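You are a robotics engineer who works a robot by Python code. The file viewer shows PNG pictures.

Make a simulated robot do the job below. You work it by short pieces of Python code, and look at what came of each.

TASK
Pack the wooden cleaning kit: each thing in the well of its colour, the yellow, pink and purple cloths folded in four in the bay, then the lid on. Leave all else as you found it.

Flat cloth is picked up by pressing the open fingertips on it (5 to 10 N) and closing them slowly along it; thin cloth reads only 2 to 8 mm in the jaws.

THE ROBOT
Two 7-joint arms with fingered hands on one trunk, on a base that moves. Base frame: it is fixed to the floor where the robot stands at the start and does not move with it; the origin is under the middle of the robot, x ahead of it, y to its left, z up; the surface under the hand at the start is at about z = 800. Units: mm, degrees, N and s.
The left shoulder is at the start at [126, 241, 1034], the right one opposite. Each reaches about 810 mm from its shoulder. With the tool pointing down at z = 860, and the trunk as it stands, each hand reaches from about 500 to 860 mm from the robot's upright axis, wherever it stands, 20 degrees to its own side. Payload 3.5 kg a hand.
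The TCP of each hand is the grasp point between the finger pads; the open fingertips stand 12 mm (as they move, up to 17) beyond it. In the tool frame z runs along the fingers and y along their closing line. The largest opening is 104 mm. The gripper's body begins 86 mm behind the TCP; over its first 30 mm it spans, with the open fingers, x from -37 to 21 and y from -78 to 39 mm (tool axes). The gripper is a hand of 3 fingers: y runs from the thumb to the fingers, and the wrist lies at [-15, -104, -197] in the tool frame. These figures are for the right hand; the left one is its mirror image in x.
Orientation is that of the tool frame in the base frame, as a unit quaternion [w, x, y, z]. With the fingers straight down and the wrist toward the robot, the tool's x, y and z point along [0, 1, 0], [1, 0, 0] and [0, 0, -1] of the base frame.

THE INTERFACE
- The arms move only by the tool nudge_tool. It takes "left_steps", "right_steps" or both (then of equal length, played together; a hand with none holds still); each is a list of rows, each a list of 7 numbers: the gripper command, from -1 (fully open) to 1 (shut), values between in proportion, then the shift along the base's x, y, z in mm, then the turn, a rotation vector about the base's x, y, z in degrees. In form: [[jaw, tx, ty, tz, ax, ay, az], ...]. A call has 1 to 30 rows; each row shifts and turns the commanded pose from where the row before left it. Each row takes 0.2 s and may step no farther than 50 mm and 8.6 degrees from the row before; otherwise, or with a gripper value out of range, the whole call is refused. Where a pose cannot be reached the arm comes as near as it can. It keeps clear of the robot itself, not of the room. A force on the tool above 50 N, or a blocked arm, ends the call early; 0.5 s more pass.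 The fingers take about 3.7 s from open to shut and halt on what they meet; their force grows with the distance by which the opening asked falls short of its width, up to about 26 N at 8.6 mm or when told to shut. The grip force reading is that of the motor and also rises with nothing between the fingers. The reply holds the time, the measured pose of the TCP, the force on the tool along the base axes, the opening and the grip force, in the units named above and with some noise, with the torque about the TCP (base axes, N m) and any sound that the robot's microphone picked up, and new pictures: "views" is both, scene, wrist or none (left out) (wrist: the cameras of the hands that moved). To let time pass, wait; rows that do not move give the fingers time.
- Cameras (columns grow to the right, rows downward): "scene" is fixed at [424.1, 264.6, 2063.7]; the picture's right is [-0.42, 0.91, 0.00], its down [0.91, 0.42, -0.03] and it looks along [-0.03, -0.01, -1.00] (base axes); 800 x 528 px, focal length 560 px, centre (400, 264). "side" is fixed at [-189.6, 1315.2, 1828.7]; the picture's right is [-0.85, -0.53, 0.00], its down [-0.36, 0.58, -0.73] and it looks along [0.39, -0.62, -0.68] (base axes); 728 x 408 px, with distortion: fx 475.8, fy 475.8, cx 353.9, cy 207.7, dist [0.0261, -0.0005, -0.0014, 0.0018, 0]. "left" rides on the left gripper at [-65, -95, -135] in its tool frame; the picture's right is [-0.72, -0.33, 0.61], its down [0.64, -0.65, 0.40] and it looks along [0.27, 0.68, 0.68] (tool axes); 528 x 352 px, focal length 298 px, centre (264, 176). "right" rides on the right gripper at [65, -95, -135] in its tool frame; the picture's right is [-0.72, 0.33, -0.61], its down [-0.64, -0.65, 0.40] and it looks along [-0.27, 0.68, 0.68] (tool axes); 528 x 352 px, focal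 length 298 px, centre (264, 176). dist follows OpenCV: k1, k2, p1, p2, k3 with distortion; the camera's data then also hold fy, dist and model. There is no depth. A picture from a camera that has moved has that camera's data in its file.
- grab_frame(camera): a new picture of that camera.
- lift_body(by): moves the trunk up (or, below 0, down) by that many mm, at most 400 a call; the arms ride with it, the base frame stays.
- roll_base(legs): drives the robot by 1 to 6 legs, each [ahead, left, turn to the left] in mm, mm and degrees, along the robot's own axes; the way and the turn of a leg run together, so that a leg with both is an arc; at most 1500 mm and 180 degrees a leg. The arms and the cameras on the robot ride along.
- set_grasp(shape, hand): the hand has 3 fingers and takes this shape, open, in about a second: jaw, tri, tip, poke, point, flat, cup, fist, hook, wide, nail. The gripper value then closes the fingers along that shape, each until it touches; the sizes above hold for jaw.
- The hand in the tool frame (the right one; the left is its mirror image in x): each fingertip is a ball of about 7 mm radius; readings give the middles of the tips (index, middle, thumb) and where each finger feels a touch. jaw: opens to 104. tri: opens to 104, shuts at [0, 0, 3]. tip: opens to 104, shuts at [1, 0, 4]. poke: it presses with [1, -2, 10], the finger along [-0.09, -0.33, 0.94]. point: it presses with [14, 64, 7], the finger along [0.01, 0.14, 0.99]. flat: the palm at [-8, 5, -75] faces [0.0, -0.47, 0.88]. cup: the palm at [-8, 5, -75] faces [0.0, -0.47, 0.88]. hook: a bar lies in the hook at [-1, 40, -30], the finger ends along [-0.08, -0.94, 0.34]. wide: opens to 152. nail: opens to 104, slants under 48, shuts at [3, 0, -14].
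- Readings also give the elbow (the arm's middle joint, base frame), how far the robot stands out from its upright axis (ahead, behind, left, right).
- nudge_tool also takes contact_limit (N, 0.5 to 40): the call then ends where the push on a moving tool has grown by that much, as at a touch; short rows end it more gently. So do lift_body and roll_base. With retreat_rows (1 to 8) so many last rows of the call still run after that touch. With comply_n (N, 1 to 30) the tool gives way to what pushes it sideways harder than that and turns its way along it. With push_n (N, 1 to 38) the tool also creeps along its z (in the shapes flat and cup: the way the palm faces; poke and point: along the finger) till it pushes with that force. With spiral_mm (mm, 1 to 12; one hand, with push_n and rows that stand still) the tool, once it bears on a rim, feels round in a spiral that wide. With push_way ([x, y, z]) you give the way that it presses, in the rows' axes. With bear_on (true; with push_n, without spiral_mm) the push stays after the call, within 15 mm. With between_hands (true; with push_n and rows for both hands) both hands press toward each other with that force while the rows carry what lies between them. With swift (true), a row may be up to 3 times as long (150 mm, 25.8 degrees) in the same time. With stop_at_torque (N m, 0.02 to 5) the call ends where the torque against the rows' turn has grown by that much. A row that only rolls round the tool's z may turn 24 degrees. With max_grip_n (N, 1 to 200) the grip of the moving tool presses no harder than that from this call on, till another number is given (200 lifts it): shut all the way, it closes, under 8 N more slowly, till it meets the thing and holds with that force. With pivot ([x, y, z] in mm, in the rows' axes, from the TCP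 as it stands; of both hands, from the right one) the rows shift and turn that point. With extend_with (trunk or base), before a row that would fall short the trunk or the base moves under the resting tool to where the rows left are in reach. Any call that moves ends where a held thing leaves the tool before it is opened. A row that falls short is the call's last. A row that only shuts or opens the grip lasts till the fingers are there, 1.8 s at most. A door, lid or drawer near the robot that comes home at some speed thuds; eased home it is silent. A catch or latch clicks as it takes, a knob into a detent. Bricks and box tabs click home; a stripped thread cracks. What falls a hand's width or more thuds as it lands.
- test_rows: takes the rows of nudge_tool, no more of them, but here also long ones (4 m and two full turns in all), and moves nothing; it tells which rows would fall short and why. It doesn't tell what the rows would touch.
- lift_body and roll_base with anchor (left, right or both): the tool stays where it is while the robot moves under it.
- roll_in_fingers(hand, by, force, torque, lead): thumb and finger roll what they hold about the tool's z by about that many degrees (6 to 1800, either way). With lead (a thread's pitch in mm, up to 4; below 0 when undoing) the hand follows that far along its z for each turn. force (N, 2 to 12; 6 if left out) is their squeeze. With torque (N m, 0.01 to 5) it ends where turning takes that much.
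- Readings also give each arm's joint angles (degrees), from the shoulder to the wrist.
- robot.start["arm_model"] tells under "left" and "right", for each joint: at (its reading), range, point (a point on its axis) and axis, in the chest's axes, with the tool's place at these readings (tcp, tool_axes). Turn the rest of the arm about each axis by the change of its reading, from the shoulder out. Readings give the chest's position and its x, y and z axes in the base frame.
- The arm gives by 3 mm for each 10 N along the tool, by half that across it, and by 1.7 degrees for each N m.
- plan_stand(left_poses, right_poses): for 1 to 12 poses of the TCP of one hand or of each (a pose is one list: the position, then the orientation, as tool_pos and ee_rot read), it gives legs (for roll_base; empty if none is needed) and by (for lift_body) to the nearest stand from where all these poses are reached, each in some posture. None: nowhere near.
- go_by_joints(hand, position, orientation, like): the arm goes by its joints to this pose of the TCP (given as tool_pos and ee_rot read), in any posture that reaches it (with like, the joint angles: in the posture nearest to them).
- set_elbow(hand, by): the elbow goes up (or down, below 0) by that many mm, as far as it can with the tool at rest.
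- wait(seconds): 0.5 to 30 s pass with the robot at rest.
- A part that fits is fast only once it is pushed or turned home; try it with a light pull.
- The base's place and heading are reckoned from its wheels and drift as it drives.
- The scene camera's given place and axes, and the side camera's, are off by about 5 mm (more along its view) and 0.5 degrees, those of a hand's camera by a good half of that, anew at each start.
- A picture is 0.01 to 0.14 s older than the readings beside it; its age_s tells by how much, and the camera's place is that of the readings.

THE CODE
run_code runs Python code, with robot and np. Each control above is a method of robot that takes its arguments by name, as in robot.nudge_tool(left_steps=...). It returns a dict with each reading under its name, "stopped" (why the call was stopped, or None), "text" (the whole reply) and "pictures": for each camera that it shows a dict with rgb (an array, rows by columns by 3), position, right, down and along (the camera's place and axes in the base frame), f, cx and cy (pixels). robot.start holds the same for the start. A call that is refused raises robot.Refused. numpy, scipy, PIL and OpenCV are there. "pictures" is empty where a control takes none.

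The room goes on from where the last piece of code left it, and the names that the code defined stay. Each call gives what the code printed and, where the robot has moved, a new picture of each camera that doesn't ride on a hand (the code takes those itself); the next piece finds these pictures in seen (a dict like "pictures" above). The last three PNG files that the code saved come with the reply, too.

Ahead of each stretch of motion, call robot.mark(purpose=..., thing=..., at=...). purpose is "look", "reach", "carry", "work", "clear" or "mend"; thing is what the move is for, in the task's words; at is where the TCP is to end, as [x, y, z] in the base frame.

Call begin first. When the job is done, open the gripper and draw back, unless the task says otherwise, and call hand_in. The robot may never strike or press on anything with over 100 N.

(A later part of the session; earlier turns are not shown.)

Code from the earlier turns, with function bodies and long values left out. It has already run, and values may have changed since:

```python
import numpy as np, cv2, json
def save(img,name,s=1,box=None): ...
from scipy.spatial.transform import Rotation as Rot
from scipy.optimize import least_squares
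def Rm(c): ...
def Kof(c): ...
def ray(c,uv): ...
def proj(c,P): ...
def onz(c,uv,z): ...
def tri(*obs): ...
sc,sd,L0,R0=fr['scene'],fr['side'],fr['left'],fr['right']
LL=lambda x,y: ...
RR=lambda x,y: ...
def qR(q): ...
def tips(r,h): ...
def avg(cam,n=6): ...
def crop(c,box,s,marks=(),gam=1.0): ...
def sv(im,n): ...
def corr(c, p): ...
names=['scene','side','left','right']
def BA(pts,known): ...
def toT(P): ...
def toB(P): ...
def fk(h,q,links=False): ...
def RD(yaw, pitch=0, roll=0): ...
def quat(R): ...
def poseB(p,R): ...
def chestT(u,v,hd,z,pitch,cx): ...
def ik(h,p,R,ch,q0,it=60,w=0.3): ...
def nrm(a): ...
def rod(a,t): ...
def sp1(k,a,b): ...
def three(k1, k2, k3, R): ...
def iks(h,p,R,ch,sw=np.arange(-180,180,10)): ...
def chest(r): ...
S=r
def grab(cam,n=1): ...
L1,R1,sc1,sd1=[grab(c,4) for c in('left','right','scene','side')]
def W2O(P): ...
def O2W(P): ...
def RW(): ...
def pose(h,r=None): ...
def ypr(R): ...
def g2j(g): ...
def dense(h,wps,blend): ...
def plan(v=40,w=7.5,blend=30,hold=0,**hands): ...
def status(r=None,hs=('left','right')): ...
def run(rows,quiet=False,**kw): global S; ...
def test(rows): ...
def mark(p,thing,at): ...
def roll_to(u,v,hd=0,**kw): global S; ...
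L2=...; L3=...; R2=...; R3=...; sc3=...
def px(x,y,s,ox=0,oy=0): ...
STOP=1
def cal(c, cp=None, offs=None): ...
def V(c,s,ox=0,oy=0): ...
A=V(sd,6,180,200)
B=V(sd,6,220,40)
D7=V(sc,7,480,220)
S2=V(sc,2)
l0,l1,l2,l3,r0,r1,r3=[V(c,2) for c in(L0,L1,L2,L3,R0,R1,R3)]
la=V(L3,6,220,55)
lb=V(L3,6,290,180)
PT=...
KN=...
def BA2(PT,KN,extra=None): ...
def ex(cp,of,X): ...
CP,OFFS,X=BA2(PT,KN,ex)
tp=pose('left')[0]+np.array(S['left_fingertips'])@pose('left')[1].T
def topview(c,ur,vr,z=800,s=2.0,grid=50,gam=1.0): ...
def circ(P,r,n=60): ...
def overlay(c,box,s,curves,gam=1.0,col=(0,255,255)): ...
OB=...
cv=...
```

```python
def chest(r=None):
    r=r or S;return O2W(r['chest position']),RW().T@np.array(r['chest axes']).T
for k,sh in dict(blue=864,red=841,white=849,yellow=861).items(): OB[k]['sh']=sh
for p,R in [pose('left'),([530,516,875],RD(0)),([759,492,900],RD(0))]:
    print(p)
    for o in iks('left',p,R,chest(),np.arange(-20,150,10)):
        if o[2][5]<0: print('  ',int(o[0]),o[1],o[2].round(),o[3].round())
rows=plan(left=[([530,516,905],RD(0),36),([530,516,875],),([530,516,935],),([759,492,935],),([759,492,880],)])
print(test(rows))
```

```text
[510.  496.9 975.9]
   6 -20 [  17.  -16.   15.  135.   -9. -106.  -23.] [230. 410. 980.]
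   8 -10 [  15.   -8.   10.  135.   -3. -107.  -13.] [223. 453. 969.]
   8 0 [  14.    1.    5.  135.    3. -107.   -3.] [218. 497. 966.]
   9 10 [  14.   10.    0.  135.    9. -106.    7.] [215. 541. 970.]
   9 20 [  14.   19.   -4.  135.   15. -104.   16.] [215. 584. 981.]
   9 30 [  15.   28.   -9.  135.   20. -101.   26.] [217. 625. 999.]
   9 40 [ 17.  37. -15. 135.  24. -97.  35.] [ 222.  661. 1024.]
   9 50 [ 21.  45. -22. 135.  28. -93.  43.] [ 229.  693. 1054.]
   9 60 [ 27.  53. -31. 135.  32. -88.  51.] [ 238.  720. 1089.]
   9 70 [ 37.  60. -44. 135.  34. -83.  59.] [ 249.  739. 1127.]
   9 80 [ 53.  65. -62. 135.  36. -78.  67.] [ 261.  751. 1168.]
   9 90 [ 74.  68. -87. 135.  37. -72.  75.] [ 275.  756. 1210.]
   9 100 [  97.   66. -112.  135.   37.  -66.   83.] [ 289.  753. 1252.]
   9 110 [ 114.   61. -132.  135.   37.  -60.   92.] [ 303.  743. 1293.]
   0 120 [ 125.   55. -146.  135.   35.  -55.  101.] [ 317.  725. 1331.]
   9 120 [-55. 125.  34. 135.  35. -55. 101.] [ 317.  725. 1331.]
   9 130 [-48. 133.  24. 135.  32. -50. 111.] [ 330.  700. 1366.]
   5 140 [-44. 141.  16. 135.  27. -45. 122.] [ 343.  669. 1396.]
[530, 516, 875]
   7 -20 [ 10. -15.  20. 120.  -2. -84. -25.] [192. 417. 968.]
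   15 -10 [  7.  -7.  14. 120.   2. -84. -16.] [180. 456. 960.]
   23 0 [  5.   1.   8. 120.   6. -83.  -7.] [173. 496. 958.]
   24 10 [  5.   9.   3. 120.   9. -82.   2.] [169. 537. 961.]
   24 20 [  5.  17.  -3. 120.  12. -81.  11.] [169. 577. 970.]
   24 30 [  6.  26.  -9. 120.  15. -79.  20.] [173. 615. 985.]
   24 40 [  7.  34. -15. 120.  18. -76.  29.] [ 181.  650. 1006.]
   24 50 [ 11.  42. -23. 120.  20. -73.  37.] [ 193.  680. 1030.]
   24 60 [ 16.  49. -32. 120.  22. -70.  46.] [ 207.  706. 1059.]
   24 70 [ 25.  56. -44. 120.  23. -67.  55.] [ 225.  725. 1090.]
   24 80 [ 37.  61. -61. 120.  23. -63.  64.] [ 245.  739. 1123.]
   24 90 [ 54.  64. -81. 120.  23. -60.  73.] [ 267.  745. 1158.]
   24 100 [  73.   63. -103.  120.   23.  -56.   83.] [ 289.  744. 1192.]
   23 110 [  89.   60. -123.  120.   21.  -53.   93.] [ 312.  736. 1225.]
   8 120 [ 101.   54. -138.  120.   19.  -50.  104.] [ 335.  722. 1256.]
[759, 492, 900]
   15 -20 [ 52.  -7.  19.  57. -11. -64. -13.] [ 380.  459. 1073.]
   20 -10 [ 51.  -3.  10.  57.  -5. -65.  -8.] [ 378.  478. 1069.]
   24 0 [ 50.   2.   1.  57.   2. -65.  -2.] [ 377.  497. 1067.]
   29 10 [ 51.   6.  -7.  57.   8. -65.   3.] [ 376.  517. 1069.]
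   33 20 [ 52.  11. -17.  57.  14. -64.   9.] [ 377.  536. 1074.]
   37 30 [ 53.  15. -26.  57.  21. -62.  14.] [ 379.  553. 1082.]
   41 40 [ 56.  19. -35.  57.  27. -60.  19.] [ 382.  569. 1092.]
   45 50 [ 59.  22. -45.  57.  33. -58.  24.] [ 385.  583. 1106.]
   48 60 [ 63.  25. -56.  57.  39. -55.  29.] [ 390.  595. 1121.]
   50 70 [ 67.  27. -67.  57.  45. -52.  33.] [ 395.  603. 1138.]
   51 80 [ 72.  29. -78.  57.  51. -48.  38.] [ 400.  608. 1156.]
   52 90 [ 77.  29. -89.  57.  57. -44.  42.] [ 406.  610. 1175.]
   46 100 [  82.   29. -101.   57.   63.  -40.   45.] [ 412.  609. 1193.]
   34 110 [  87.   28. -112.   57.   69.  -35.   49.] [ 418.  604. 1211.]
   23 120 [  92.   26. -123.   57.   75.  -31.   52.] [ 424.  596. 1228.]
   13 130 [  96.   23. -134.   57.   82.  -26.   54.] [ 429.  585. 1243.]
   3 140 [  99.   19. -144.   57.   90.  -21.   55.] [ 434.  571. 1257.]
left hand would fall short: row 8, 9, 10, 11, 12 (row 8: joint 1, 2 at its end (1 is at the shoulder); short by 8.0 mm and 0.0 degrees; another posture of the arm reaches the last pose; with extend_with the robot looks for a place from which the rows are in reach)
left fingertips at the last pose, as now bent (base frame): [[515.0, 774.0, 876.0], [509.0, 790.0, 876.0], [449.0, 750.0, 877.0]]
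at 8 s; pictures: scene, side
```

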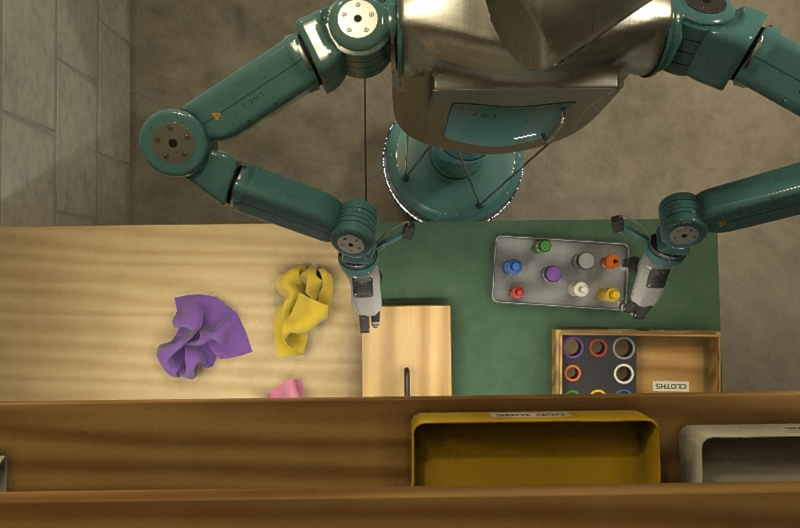

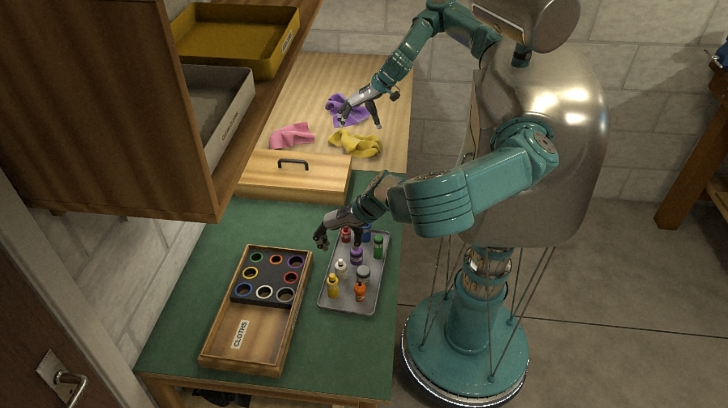

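```python
def fkW(h,q):
    ch=chest();t,R,P,_=fk(h,q,True);return ch[1]@t+ch[0],ch[1]@R,P@ch[1].T+ch[0]
def simj(h,q1):
    q0=np.array(S[h+'_joint angles'])
    for s in np.linspace(0,1,7):
        t,R,P=fkW(h,q0+(np.array(q1)-q0)*s);print(t.round(),ypr(R).round(),'wr',P[5].round(),'el',P[3].round())
for sw in (40,60,80):
    o=[o for o in iks('left',[530,516,950],RD(0),chest(),[sw]) if o[2][5]<0][0];print(o[2]);simj('left',o[2])
```

```text
[ 15.   36.4 -12.9 127.8  24.4 -89.8  30.4]
[510. 496. 976.] [-0.  0.  0.] wr [ 405.  511. 1173.] el [ 319.  721. 1337.]
[ 527.  598. 1005.] [9. 7. 7.] wr [ 403.  571. 1189.] el [ 250.  764. 1322.]
[ 515.  668. 1010.] [16.  9. 10.] wr [ 391.  614. 1189.] el [ 190.  787. 1277.]
[497. 693. 991.] [20.  7. 10.] wr [ 382.  632. 1174.] el [ 152.  787. 1211.]
[491. 672. 962.] [19.  3.  8.] wr [ 385.  624. 1153.] el [ 144.  765. 1136.]
[505. 609. 942.] [12.  0.  4.] wr [ 402.  589. 1140.] el [ 166.  722. 1068.]
[530. 516. 950.] [-0.  0.  0.] wr [ 426.  531. 1147.] el [ 213.  662. 1021.]
[ 23.7  52.6 -29.1 127.8  30.8 -81.2  46.8]
[510. 496. 976.] [-0.  0.  0.] wr [ 405.  511. 1173.] el [ 319.  721. 1337.]
[ 523.  594. 1001.] [9. 5. 6.] wr [ 404.  569. 1188.] el [ 257.  759. 1332.]
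[ 512.  658. 1005.] [16.  7.  9.] wr [ 393.  609. 1189.] el [ 203.  782. 1300.]
[497. 680. 989.] [20.  5.  8.] wr [ 386.  627. 1176.] el [ 169.  790. 1247.]
[495. 659. 964.] [19.  2.  5.] wr [ 389.  620. 1157.] el [ 162.  781. 1185.]
[508. 600. 946.] [12. -0.  2.] wr [ 404.  586. 1144.] el [ 183.  757. 1126.]
[530. 516. 950.] [-0.  0.  0.] wr [ 426.  531. 1147.] el [ 228.  719. 1083.]
[ 47.1  65.2 -59.5 127.8  34.5 -71.1  62.9]
[510. 496. 976.] [-0.  0.  0.] wr [ 405.  511. 1173.] el [ 319.  721. 1337.]
[ 519.  600. 1001.] [10.  5.  6.] wr [ 403.  573. 1189.] el [ 257.  755. 1345.]
[ 506.  664. 1005.] [18.  6.  7.] wr [ 391.  616. 1191.] el [ 205.  778. 1323.]
[492. 680. 987.] [22.  4.  5.] wr [ 383.  633. 1177.] el [ 174.  789. 1278.]
[493. 652. 962.] [20.  1.  2.] wr [ 388.  622. 1157.] el [ 173.  788. 1226.]
[509. 591. 947.] [13. -0. -1.] wr [ 405.  586. 1145.] el [ 202.  775. 1182.]
[530. 516. 950.] [-0.  0.  0.] wr [ 426.  531. 1147.] el [ 253.  751. 1158.]
at 8 s; pictures: none, as the robot has not moved
```

```python
HOLD=np.array([2.5,0.2,0])
def tcp_for(uv,z,R,off=None):
    off=HOLD if off is None else off
    return np.array([uv[0],uv[1],z])-R@off
def poseO(p,R): return [float(x) for x in W2O(p)],[float(x) for x in quat(RW()@R)]
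def gbj(h,p,R,like):
    global S
    a,b=poseO(p,R);S=robot.go_by_joints(hand=h,position=a,orientation=b,like=[float(x) for x in like]);status(S,[h])
o=OB['yellow'];R=RD(0)
mark('reach','yellow bottle',tcp_for(o['p'],874,R))
gbj('left',tcp_for(o['p'],945,R),R,[23.7,52.6,-29.1,127.8,30.8,-81.2,46.8])
def tipsW(h): p,R=pose(h);return p+np.array(S[h+'_fingertips'])@R.T
def gh(h,n=3):
    c=grab(h,n);c['stop']=STOP;return c
def models():
    cv=[]
    for k,o in OB.items():
        if not o.get('done') and not o.get('held'): cv+=[circ([*o['p'],803.5],o['r']),circ([*o['p'],o['sh']],o['r']),[*o['p'],o['top']]]
        if not o.get('done'): cv+=[circ([*o['w'],827.8],o['wr'])]
    return cv
L4=gh('left')
sv(overlay(L4,(180,0,528,352),3,models()+list(tipsW('left'))),'a.png')
print(test(plan(left=[([530,516,875],),([530,516,935],),([759,492,935],),([759,492,880],)])))
```

```text
left [530.  513.7 945.1] ypr [ 0.  -0.  -0.2] gap 54.7 grip 0.0 F [ 0.3  0.4 -0.4] q [23, 52, -29, 127, 30, -81, 46] el [ 227.  715. 1078.]
  t 11.1 stopped: None []
every row is in reach
left fingertips at the last pose, as now bent (base frame): [[516.0, 775.0, 876.0], [509.0, 790.0, 876.0], [449.0, 750.0, 877.0]]
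at 11 s; pictures: scene, side, a.png
```

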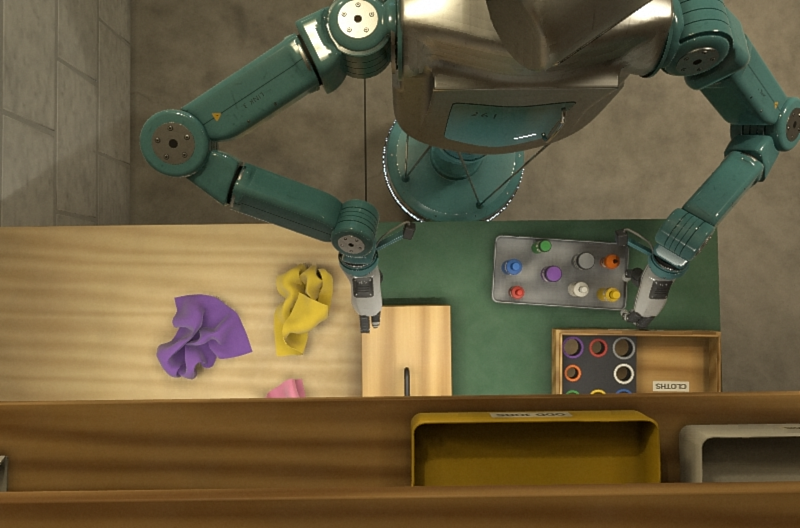

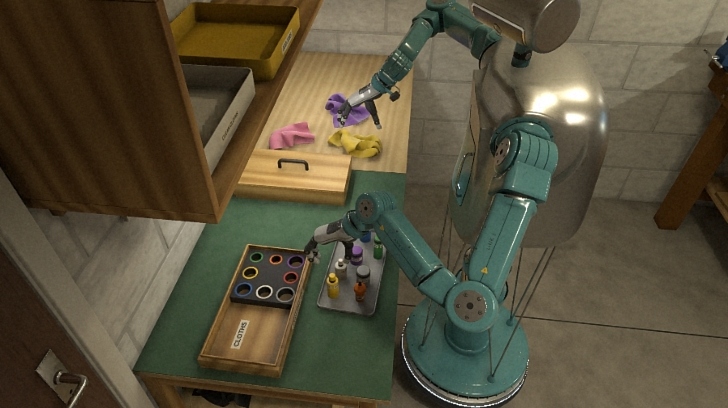

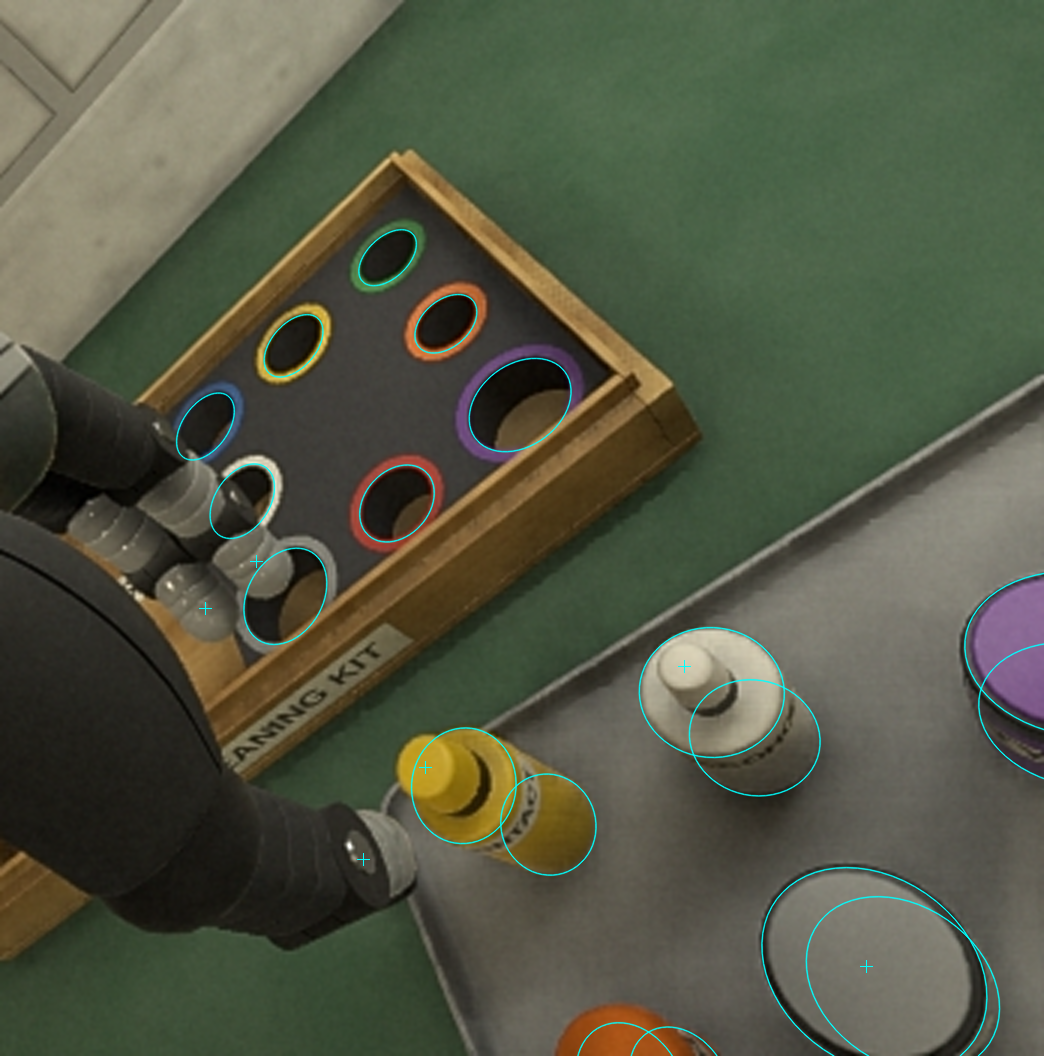

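```python
def still(h,gap,n=1): return {h+'_steps':[[g2j(gap),0,0,0,0,0,0]]*n}
run(plan(left=[(tcp_for(o['p'],874.5,R),R,34)],v=25))
L5=gh('left');a=overlay(L5,(220,130,400,330),4,models()+list(tipsW('left')))
run(still('left',0,1),max_grip_n=18)
print(S['text'])
L6=gh('left');b=overlay(L6,(220,130,400,330),4,models()+list(tipsW('left')))
sv(np.hstack([a,b]),'a.png')
```

```text
left [530.6 514.8 874.1] ypr [-0.1 -0.2  0.3] gap 33.1 grip 0.0 F [ 0.5  1.2 -0.5] q [17, 48, -32, 119, 21, -70, 46] el [ 209.  704. 1057.]
  t 12.5 stopped: None ["left joints allow a turn about the tool's z of: [220.0, -90.0]"]
left [530.9 514.6 875.1] ypr [-0.1 -0.   0.3] gap 11.2 grip 12.2 F [1.1 1.2 0.9] q [17, 49, -32, 119, 21, -70, 46] el [ 209.  704. 1057.]
  t 14.2 stopped: None ['left_mean force: [0.22, 1.15, 0.06]', 'left_touch: [[-2.9, 8.2, 7.0], [7.6, 5.2, 3.1], [0.2, -9.5, 3.3]]', 'right_mean force: [0.2, 0.4, 0.3]', "left joints allow a turn about the tool's z of: [220.0, -90.0]"]
time_s: 14.2
left_tool_pos: [265.1, 689.8, 875.1]
left_ee_rot: [-0.002, 0.539, 0.842, 0.001]
left_ft_force: [0.5, 1.6, 0.9]
left_mean force: [0.22, 1.15, 0.06]
left_torque: [-0.17, -0.04, -0.1]
left_finger_gap: 11.2
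left_finger_force: 12.2
left_shape: jaw
left_fingertips: [[-6.2, 10.7, 4.2], [10.9, 10.5, 2.9], [-0.7, -15.4, 2.9]]
left_touch: [[-2.9, 8.2, 7.0], [7.6, 5.2, 3.1], [0.2, -9.5, 3.3]]
left_joint angles: [16.6, 48.6, -32.3, 119.4, 21.2, -70.5, 45.9]
left_elbow: [-107.0, 726.0, 1057.0]
right_tool_pos: [468.4, 224.5, 1001.5]
right_ee_rot: [0.001, 0.539, 0.842, 0.0]
right_ft_force: [0.2, 0.4, 0.3]
right_mean force: [0.2, 0.4, 0.3]
right_torque: [-0.1, 0.05, -0.05]
right_finger_gap: 103.7
right_finger_force: 0.0
right_shape: jaw
right_fingertips: [[5.6, 58.0, 3.4], [-10.8, 58.9, 3.9], [0.1, -59.3, 2.0]]
right_joint angles: [97.8, 64.5, -107.2, 134.0, -136.8, 69.1, -99.0]
right_elbow: [375.0, -106.0, 1258.0]
left joints allow a turn about the tool's z of: [220.0, -90.0]
trunk travel left (down, up): [-355.0, 399.0]
robot x, y, heading: [-24.6, 263.3, 24.8]
stands out: [510.0, 240.0, 530.0, 570.0]
chest position: [6.3, 275.4, 1260.8]
chest axes: [[0.9044, 0.4176, -0.0876], [-0.4192, 0.9079, 0.0], [0.0796, 0.0367, 0.9962]]
at 14 s; pictures: scene, side, a.png
```

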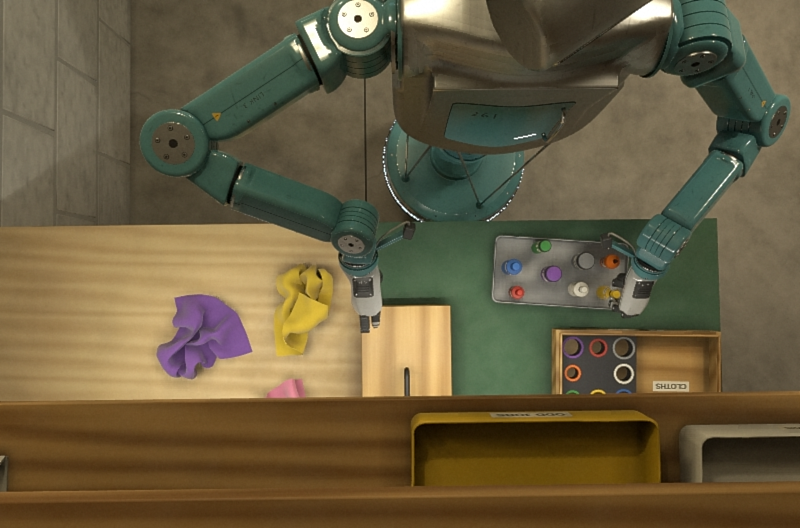

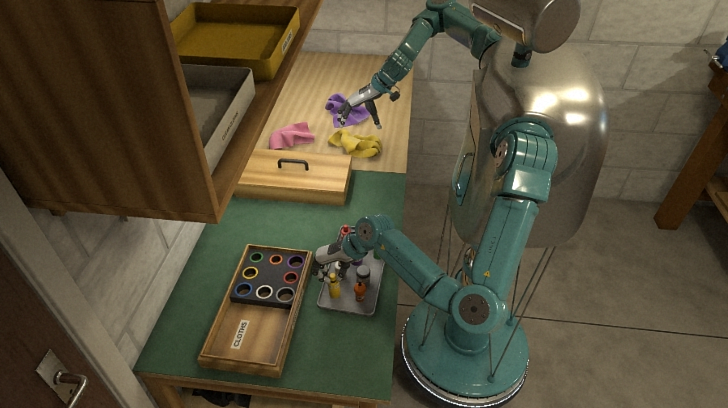

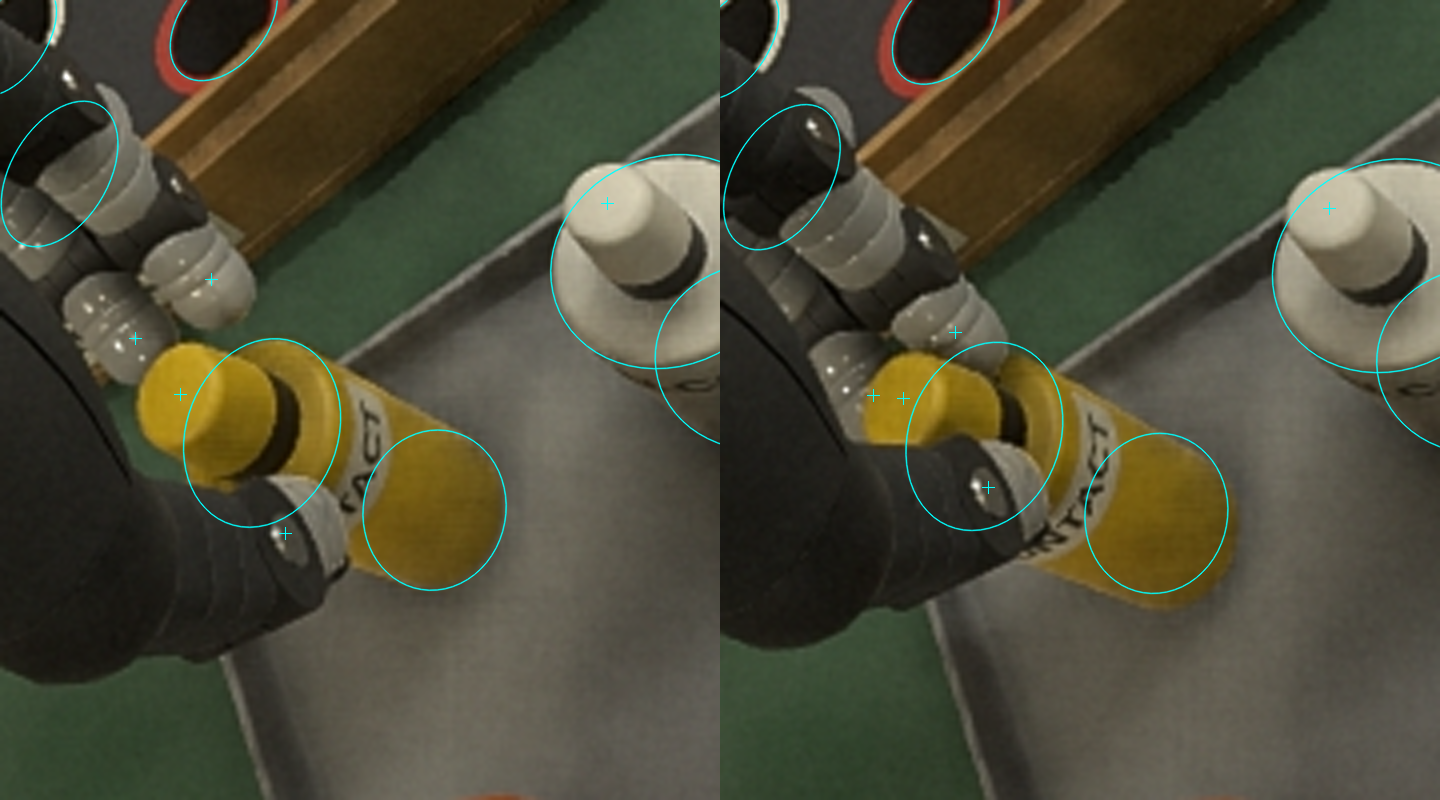

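```python
def grip_centre(h,rc):
    t=np.array(S[h+'_fingertips'])[:,:2]
    s=least_squares(lambda x:np.linalg.norm(t-x[:2],axis=1)-x[2],[2,0,rc+7]);return s.x
o['held']=True;p,Rr=pose('left');gc=grip_centre('left',8);print(gc)
o['foot']=np.array([2.5,-2.8,p[2]-803.5])
def carry(k,yaw,zc,hover=837,via=()):
    o=OB[k];R=RD(yaw);p,R0_=pose('left');e=tcp_for(o['w'],hover,R,o['foot'])
    mark('carry',k+' thing to its well',e-[0,0,hover-807])
    zt=zc+o['foot'][2]
    wps=[([p[0],p[1],zt],None)] if not via else [(x,None) for x in via]
    rows=plan(left=wps+[([e[0],e[1],zt],R),(e,R)],blend=18,v=38,hold=1)
    t=test(rows)
    if 'short' in t: print(t);return
    run(rows)
def footW(k): p,R=pose('left');return p+R@OB[k]['foot']
def look_in(k,name='a.png',s=7):
    global LH
    o=OB[k];LH=gh('left',4);f=footW(k);q=proj(cal(LH),f).astype(int)
    box=(max(0,q[0]-90),max(0,q[1]-75),min(528,q[0]+60),min(352,q[1]+55))
    sv(overlay(LH,box,s,models()+[circ(f,o['r'])],gam=.7),name);print('foot',f,'well',o['w'])
carry('yellow',0,862);look_in('yellow')
```

```text
[ 2.2 -1.2 14.5]
left [762.  489.  907.4] ypr [-0.2  0.1 -0.4] gap 10.1 grip 13.0 F [ 0.1  0.3 -0.2] q [57, 19, -38, 57, 29, -60, 20] el [ 385.  571. 1099.]
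  t 16.8 stopped: None ['left_touch: [[-3.5, 6.4, 5.3], [7.4, 4.9, 3.5], [-0.1, -9.9, 3.9]]', "left joints allow a turn about the tool's z of: [40.0, -60.0]"]
foot [759.3 491.1 835.8] well [759.2 491.8]
at 17 s; pictures: scene, side, a.png
```

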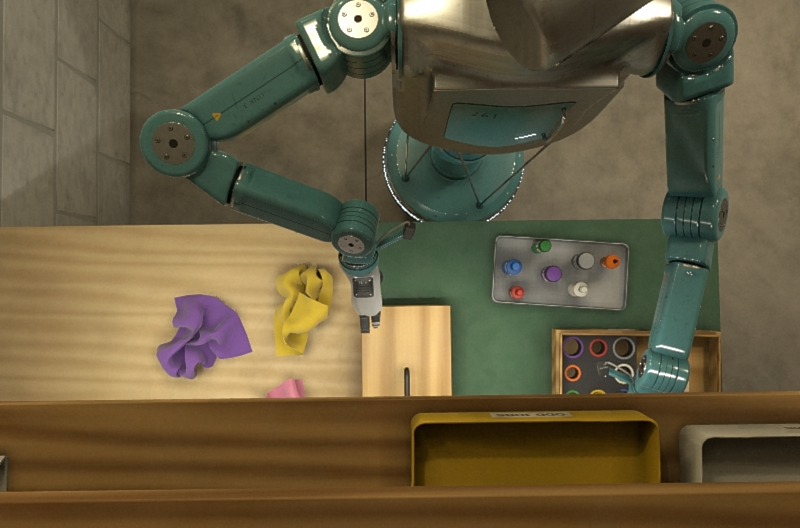

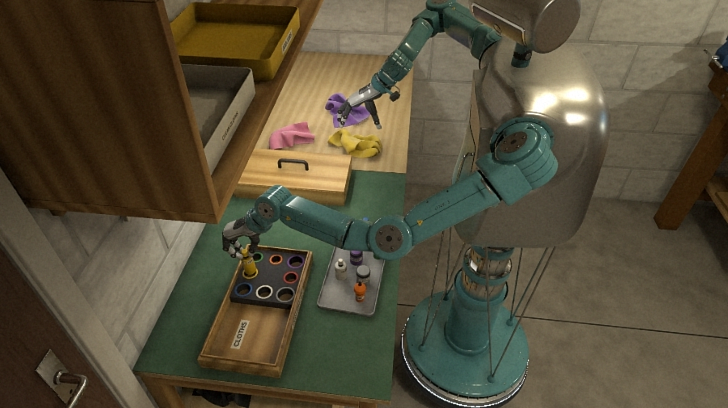

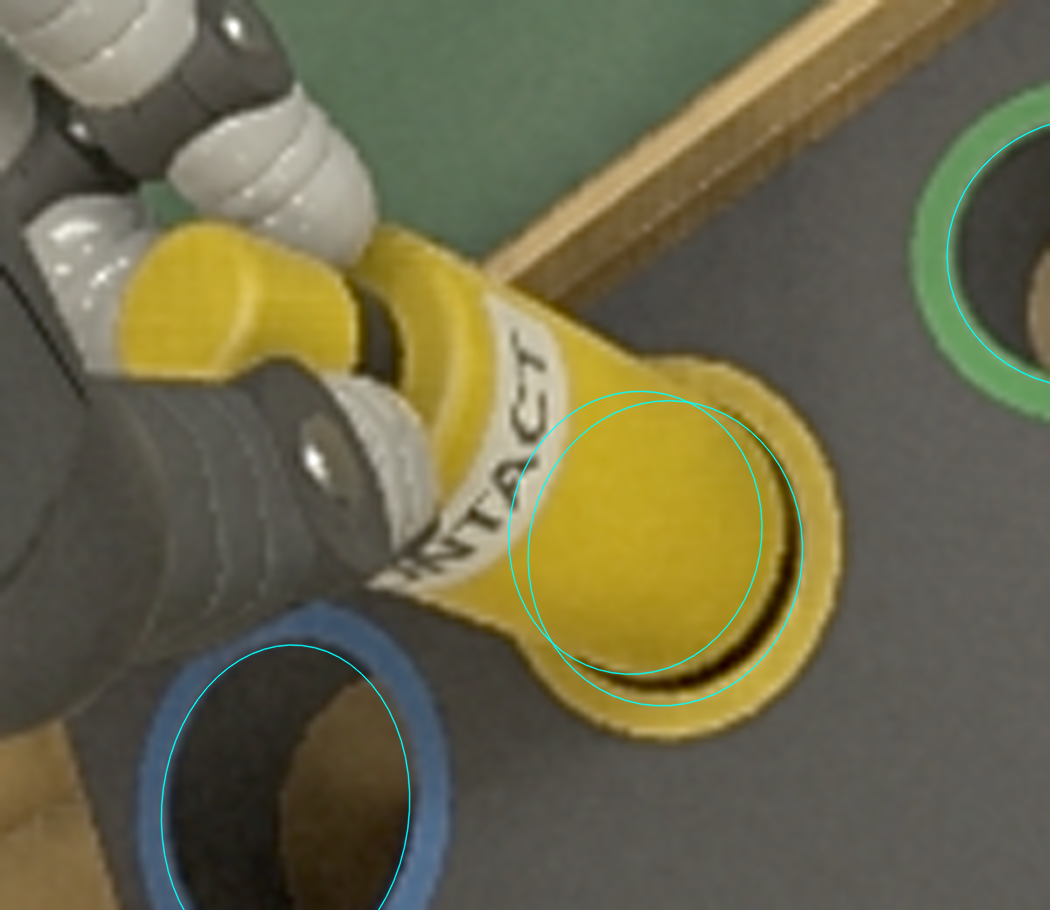

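```python
from scipy.ndimage import map_coordinates,gaussian_filter1d
def samp(c,q):
    im=(c['rgb']/255.)**.6
    return np.stack([map_coordinates(im[...,i],[q[...,1]-.5,q[...,0]-.5],order=1,mode='nearest') for i in range(3)],-1)
def fitcirc(c,P,r,angs,rng=3.,free=False,inside=None,sign=0):
    # angles are counted from the direction towards the camera
    cc=cal(c);P=np.array(P,float);d=cc['position']-P;a=np.radians(angs)+np.arctan2(d[1],d[0])
    e=np.c_[np.cos(a),np.sin(a),0*a];s=np.arange(-8,8,.1)
    Q=P+e[:,None]*(r+s)[None,:,None];q=proj(cc,Q.reshape(-1,3)).reshape(len(a),len(s),2)
    I=samp(c,q);G=gaussian_filter1d(I,3,axis=1,order=1)
    g=np.linalg.norm(G,axis=2) if sign==0 else np.maximum(sign*G.sum(2),0)
    ok=(q[:,len(s)//2]>2).all(1)&(q[:,len(s)//2]<np.array(c['rgb'].shape[1::-1])-2).all(1);g[~ok]=0
    g=np.sqrt(g);best=(-1,)
    ds=np.arange(-rng,rng+.01,.1);DX,DY=np.meshgrid(ds,ds)
    for dr in (np.arange(-1.5,1.51,.1) if free else [0]):
        off=DX.ravel()[:,None]*e[:,0]+DY.ravel()[:,None]*e[:,1]+dr
        sc_=g[np.arange(len(a)),np.clip(np.round((off+8)/.1).astype(int),0,len(s)-1)].mean(1);i=sc_.argmax()
        if sc_[i]>best[0]: best=(sc_[i],P+[DX.ravel()[i],DY.ravel()[i],0],r+dr)
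    return best[1],best[2]
for k in ['yellow','green','blue','orange','red','white','purple','grey']:
    ob=OB[k];an=np.arange(-120,121,4) if k=='yellow' else np.arange(-180,180,4)
    print(k,ob['w'],[ (np.round(a[:2],1).tolist(),round(b,1)) for a,b in [fitcirc(c,[*ob['w'],827.8],ob['wr']+4,an,2,True,sign=-1) for c in(LH,L4,L3)]])
f,rr=fitcirc(LH,footW('yellow'),15,np.arange(-65,66,3),4,sign=-1);print(f,rr)
print(fitcirc(L5,[*o['p'],803.5],15,np.arange(-85,86,3),2,True),fitcirc(L4,[*o['p'],803.5],15,np.arange(-85,86,3),2,True))
sv(overlay(LH,(180,100,528,352),4,models()+[circ(f,rr)],gam=.7),'a.png')
```

```text
yellow [759.2 491.8] [([759.9, 491.2], np.float64(20.6)), ([760.5, 491.3], np.float64(20.6)), ([760.2, 491.8], np.float64(20.8))]
green [758.3 435.6] [([758.4, 435.2], np.float64(18.5)), ([759.3, 435.1], np.float64(18.6)), ([758.9, 435.7], np.float64(18.6))]
blue [761.1 548.2] [([761.2, 547.3], np.float64(22.5)), ([762.2, 546.9], np.float64(22.2)), ([761.7, 547.2], np.float64(22.1))]
orange [701.9 437.2] [([702.3, 436.7], np.float64(17.5)), ([702.9, 436.7], np.float64(17.7)), ([702.7, 437.1], np.float64(17.7))]
red [647.7 494. ] [([645.7, 492.0], np.float64(18.3)), ([648.2, 494.2], np.float64(19.6)), ([648.1, 494.7], np.float64(19.6))]
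white [705.4 548.7] [([704.7, 549.0], np.float64(22.2)), ([705.6, 549.5], np.float64(22.3)), ([705.6, 550.7], np.float64(23.1))]
purple [645.6 438.3] [([643.6, 436.3], np.float64(21.3)), ([647.1, 438.2], np.float64(23.4)), ([646.8, 438.5], np.float64(23.5))]
grey [648.8 550.7] [([646.8, 548.7], np.float64(22.5)), ([650.2, 550.2], np.float64(24.3)), ([650.1, 550.7], np.float64(24.5))]
[757.8 489.3 835.8] 15
(array([531.1, 516.6, 803.5]), np.float64(14.900000000000002)) (array([531.4, 516.7, 803.5]), np.float64(15.100000000000001))
at 17 s; pictures: a.png
```

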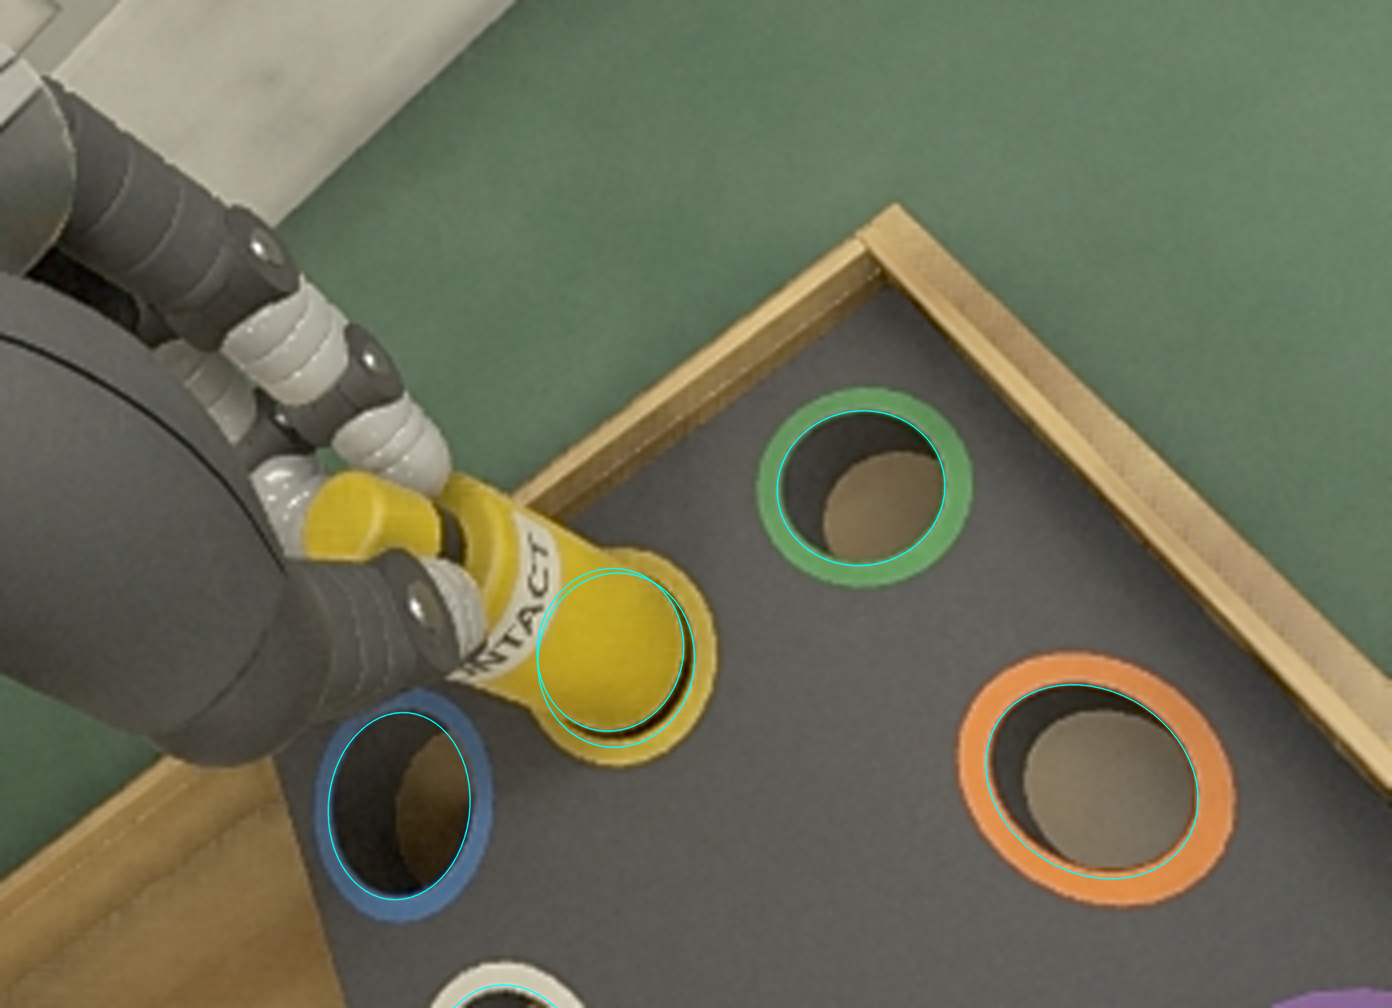

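```python
RO=dict(yellow=20.6,green=18.6,blue=22.4,orange=17.6,red=19.6,white=22.3,purple=23.4,grey=24.4)
for k,w in dict(yellow=(759.9,491.2),green=(758.4,435.2),blue=(761.3,547.2),orange=(702.3,436.7),red=(647.8,494.1),white=(705.0,549.0),purple=(646.4,438.1),grey=(649.5,550.2)).items(): OB[k]['w']=np.array(w);OB[k]['wr']=RO[k]-4.5
def upright(k,yaw):
    o=OB[k];ax=nrm(o['foot']-o['g']);R=RD(yaw);a=R@ax;b=np.array([0,0,-1.]);w=np.cross(a,b)
    return Rot.from_rotvec(w).as_matrix()@R
def insert(k,yaw,zend=803,lim=5):
    o=OB[k];R=upright(k,yaw);z0=footW(k)[2]
    a=tcp_for(o['w'],min(z0-1.5,833),R,o['foot']);b=tcp_for(o['w'],zend,R,o['foot'])
    run(plan(left=[(a,R),(b,R)],v=[2.5,5],w=2,blend=0),contact_limit=lim);print('foot',footW(k),'well',o['w'])
p,Rr=pose('left');o['foot']=Rr.T@(f-p);gc=grip_centre('left',8);o['g']=np.array([gc[0],gc[1],3.3]);print(o['foot'],o['g'])
insert('yellow',0)
LH=gh('left');sv(overlay(LH,(180,100,528,352),4,models(),gam=.7),'a.png')
```

```text
[ 0.7 -4.3 71.6] [ 1.5 -1.2  3.3]
left [761.5 489.  876.7] ypr [0.3 2.8 0.7] gap 10.4 grip 16.3 F [0.4 0.1 2.7] q [54, 19, -38, 55, 24, -54, 22] el [ 376.  568. 1084.]
  t 19.1 stopped: None ['left_touch: [[-4.4, 7.1, 6.7], [7.8, 4.5, 3.0], [-0.1, -9.8, 3.1]]', "left joints allow a turn about the tool's z of: [40.0, -60.0]"]
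foot [760.8 490.6 805. ] well [759.9 491.2]
at 19 s; pictures: scene, side, a.png
```

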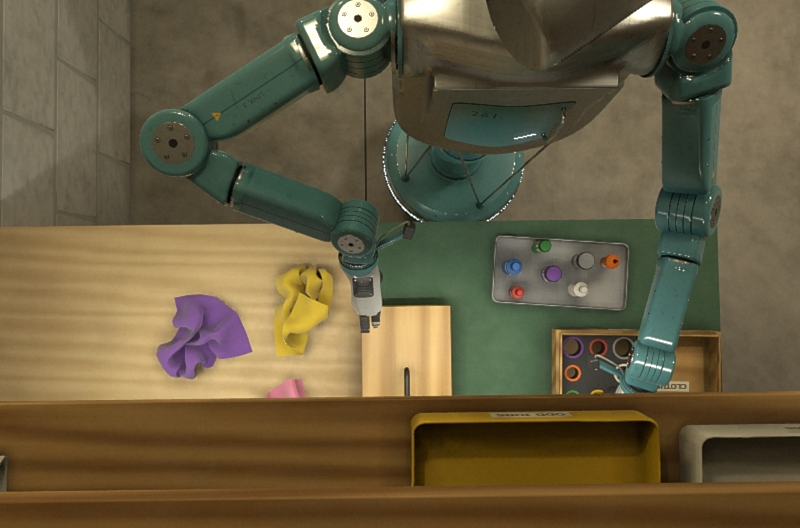

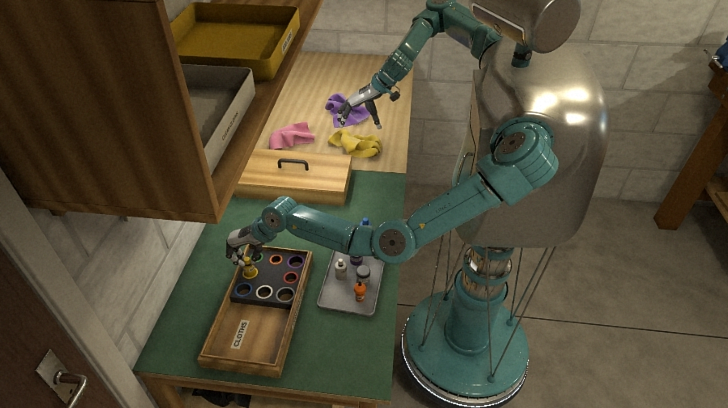

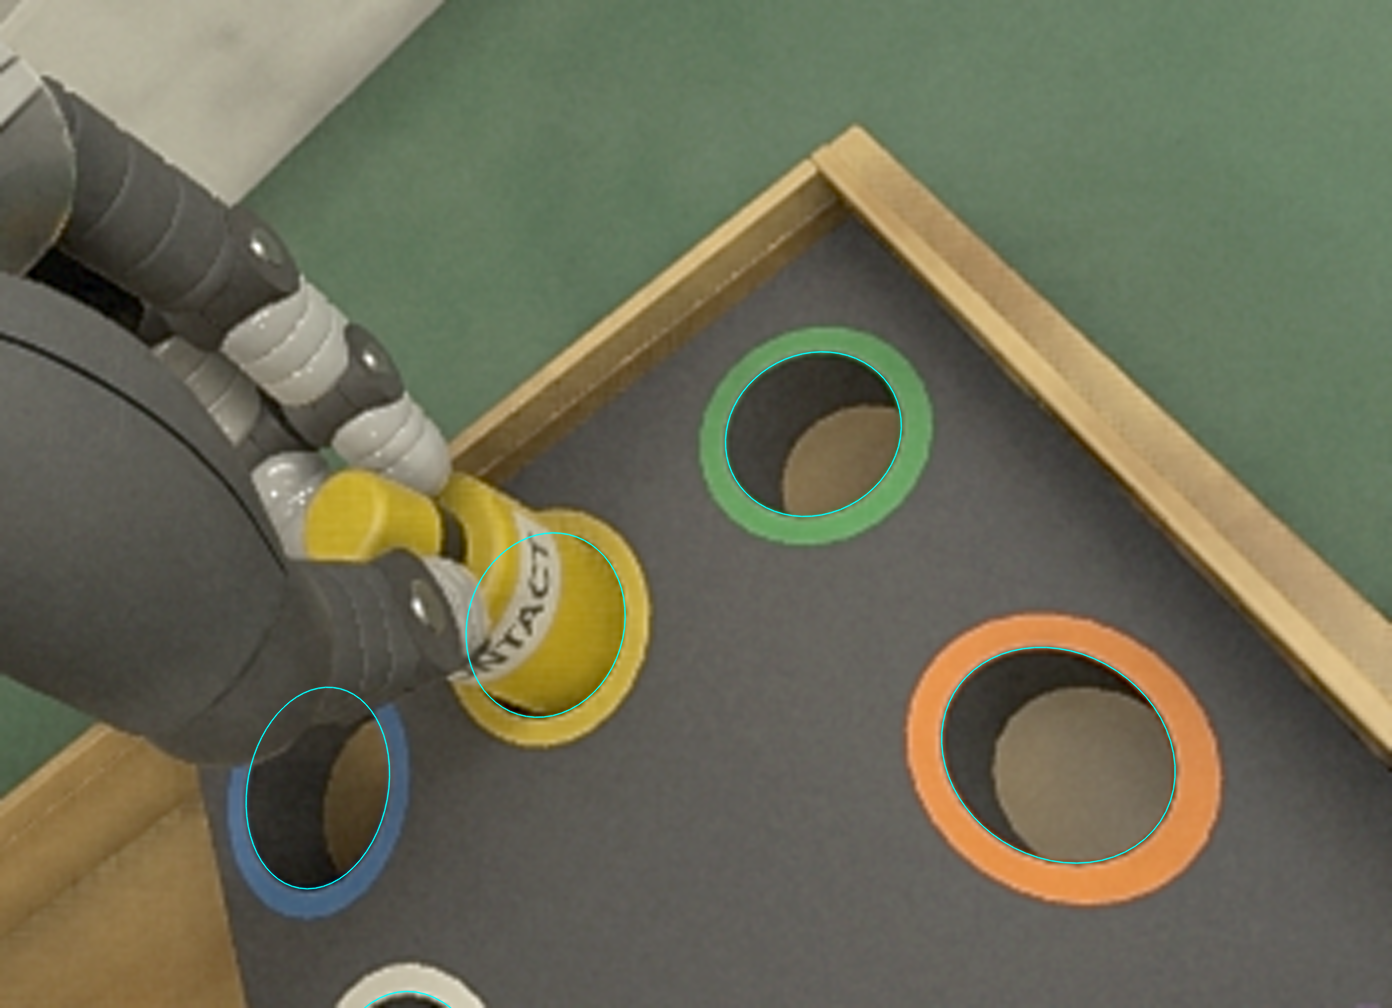

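```python
def release(k,gap):
    mark('clear',k+' thing',pose('left')[0]+[0,0,35]);run(still('left',gap,1),quiet=True);OB[k]['done']=True;OB[k]['held']=False
def reach(k,yaw,z,gap,zt=918,zt2=None):
    o=OB[k];R=RD(yaw);p,R0_=pose('left');e=tcp_for(o['p'],z,R);zt2=zt2 or zt
    mark('reach',k+' thing',e)
    rows=plan(left=[([p[0],p[1],zt],None),([e[0],e[1],zt2],R,gap),(e,R)],blend=14,v=[30,42,16],hold=1)
    t=test(rows)
    if 'short' in t: print(t);return False
    run(rows);return True
def look_pick(k,name='a.png'):
    global LH
    o=OB[k];LH=gh('left',3);f,rr=fitcirc(LH,[*o['p'],803.5],o['r'],np.arange(-80,81,3),2.5,True);print(k,'seen',f,rr,'model',o['p'],'hand',pose('left')[0]+pose('left')[1]@HOLD)
    sv(overlay(LH,(200,130,440,330),5,models()+list(tipsW('left')),gam=.7),name)
release('yellow',30)
reach('blue',0,878,32);look_pick('blue')
```

```text
left [467.3 303.1 878.1] ypr [ 0.  -0.2  0.1] gap 32.0 grip 0.0 F [ 0.8  0.2 -0.2] q [25, 19, -59, 122, -5, -97, 60] el [258. 562. 989.]
  t 23.7 stopped: None ["left joints allow a turn about the tool's z of: [260.0, -40.0]"]
blue seen [468.2 306.5 803.5] 16.900000000000002 model [467.6 305.7] hand [467.5 305.6 878.1]
at 24 s; pictures: scene, side, a.png
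```

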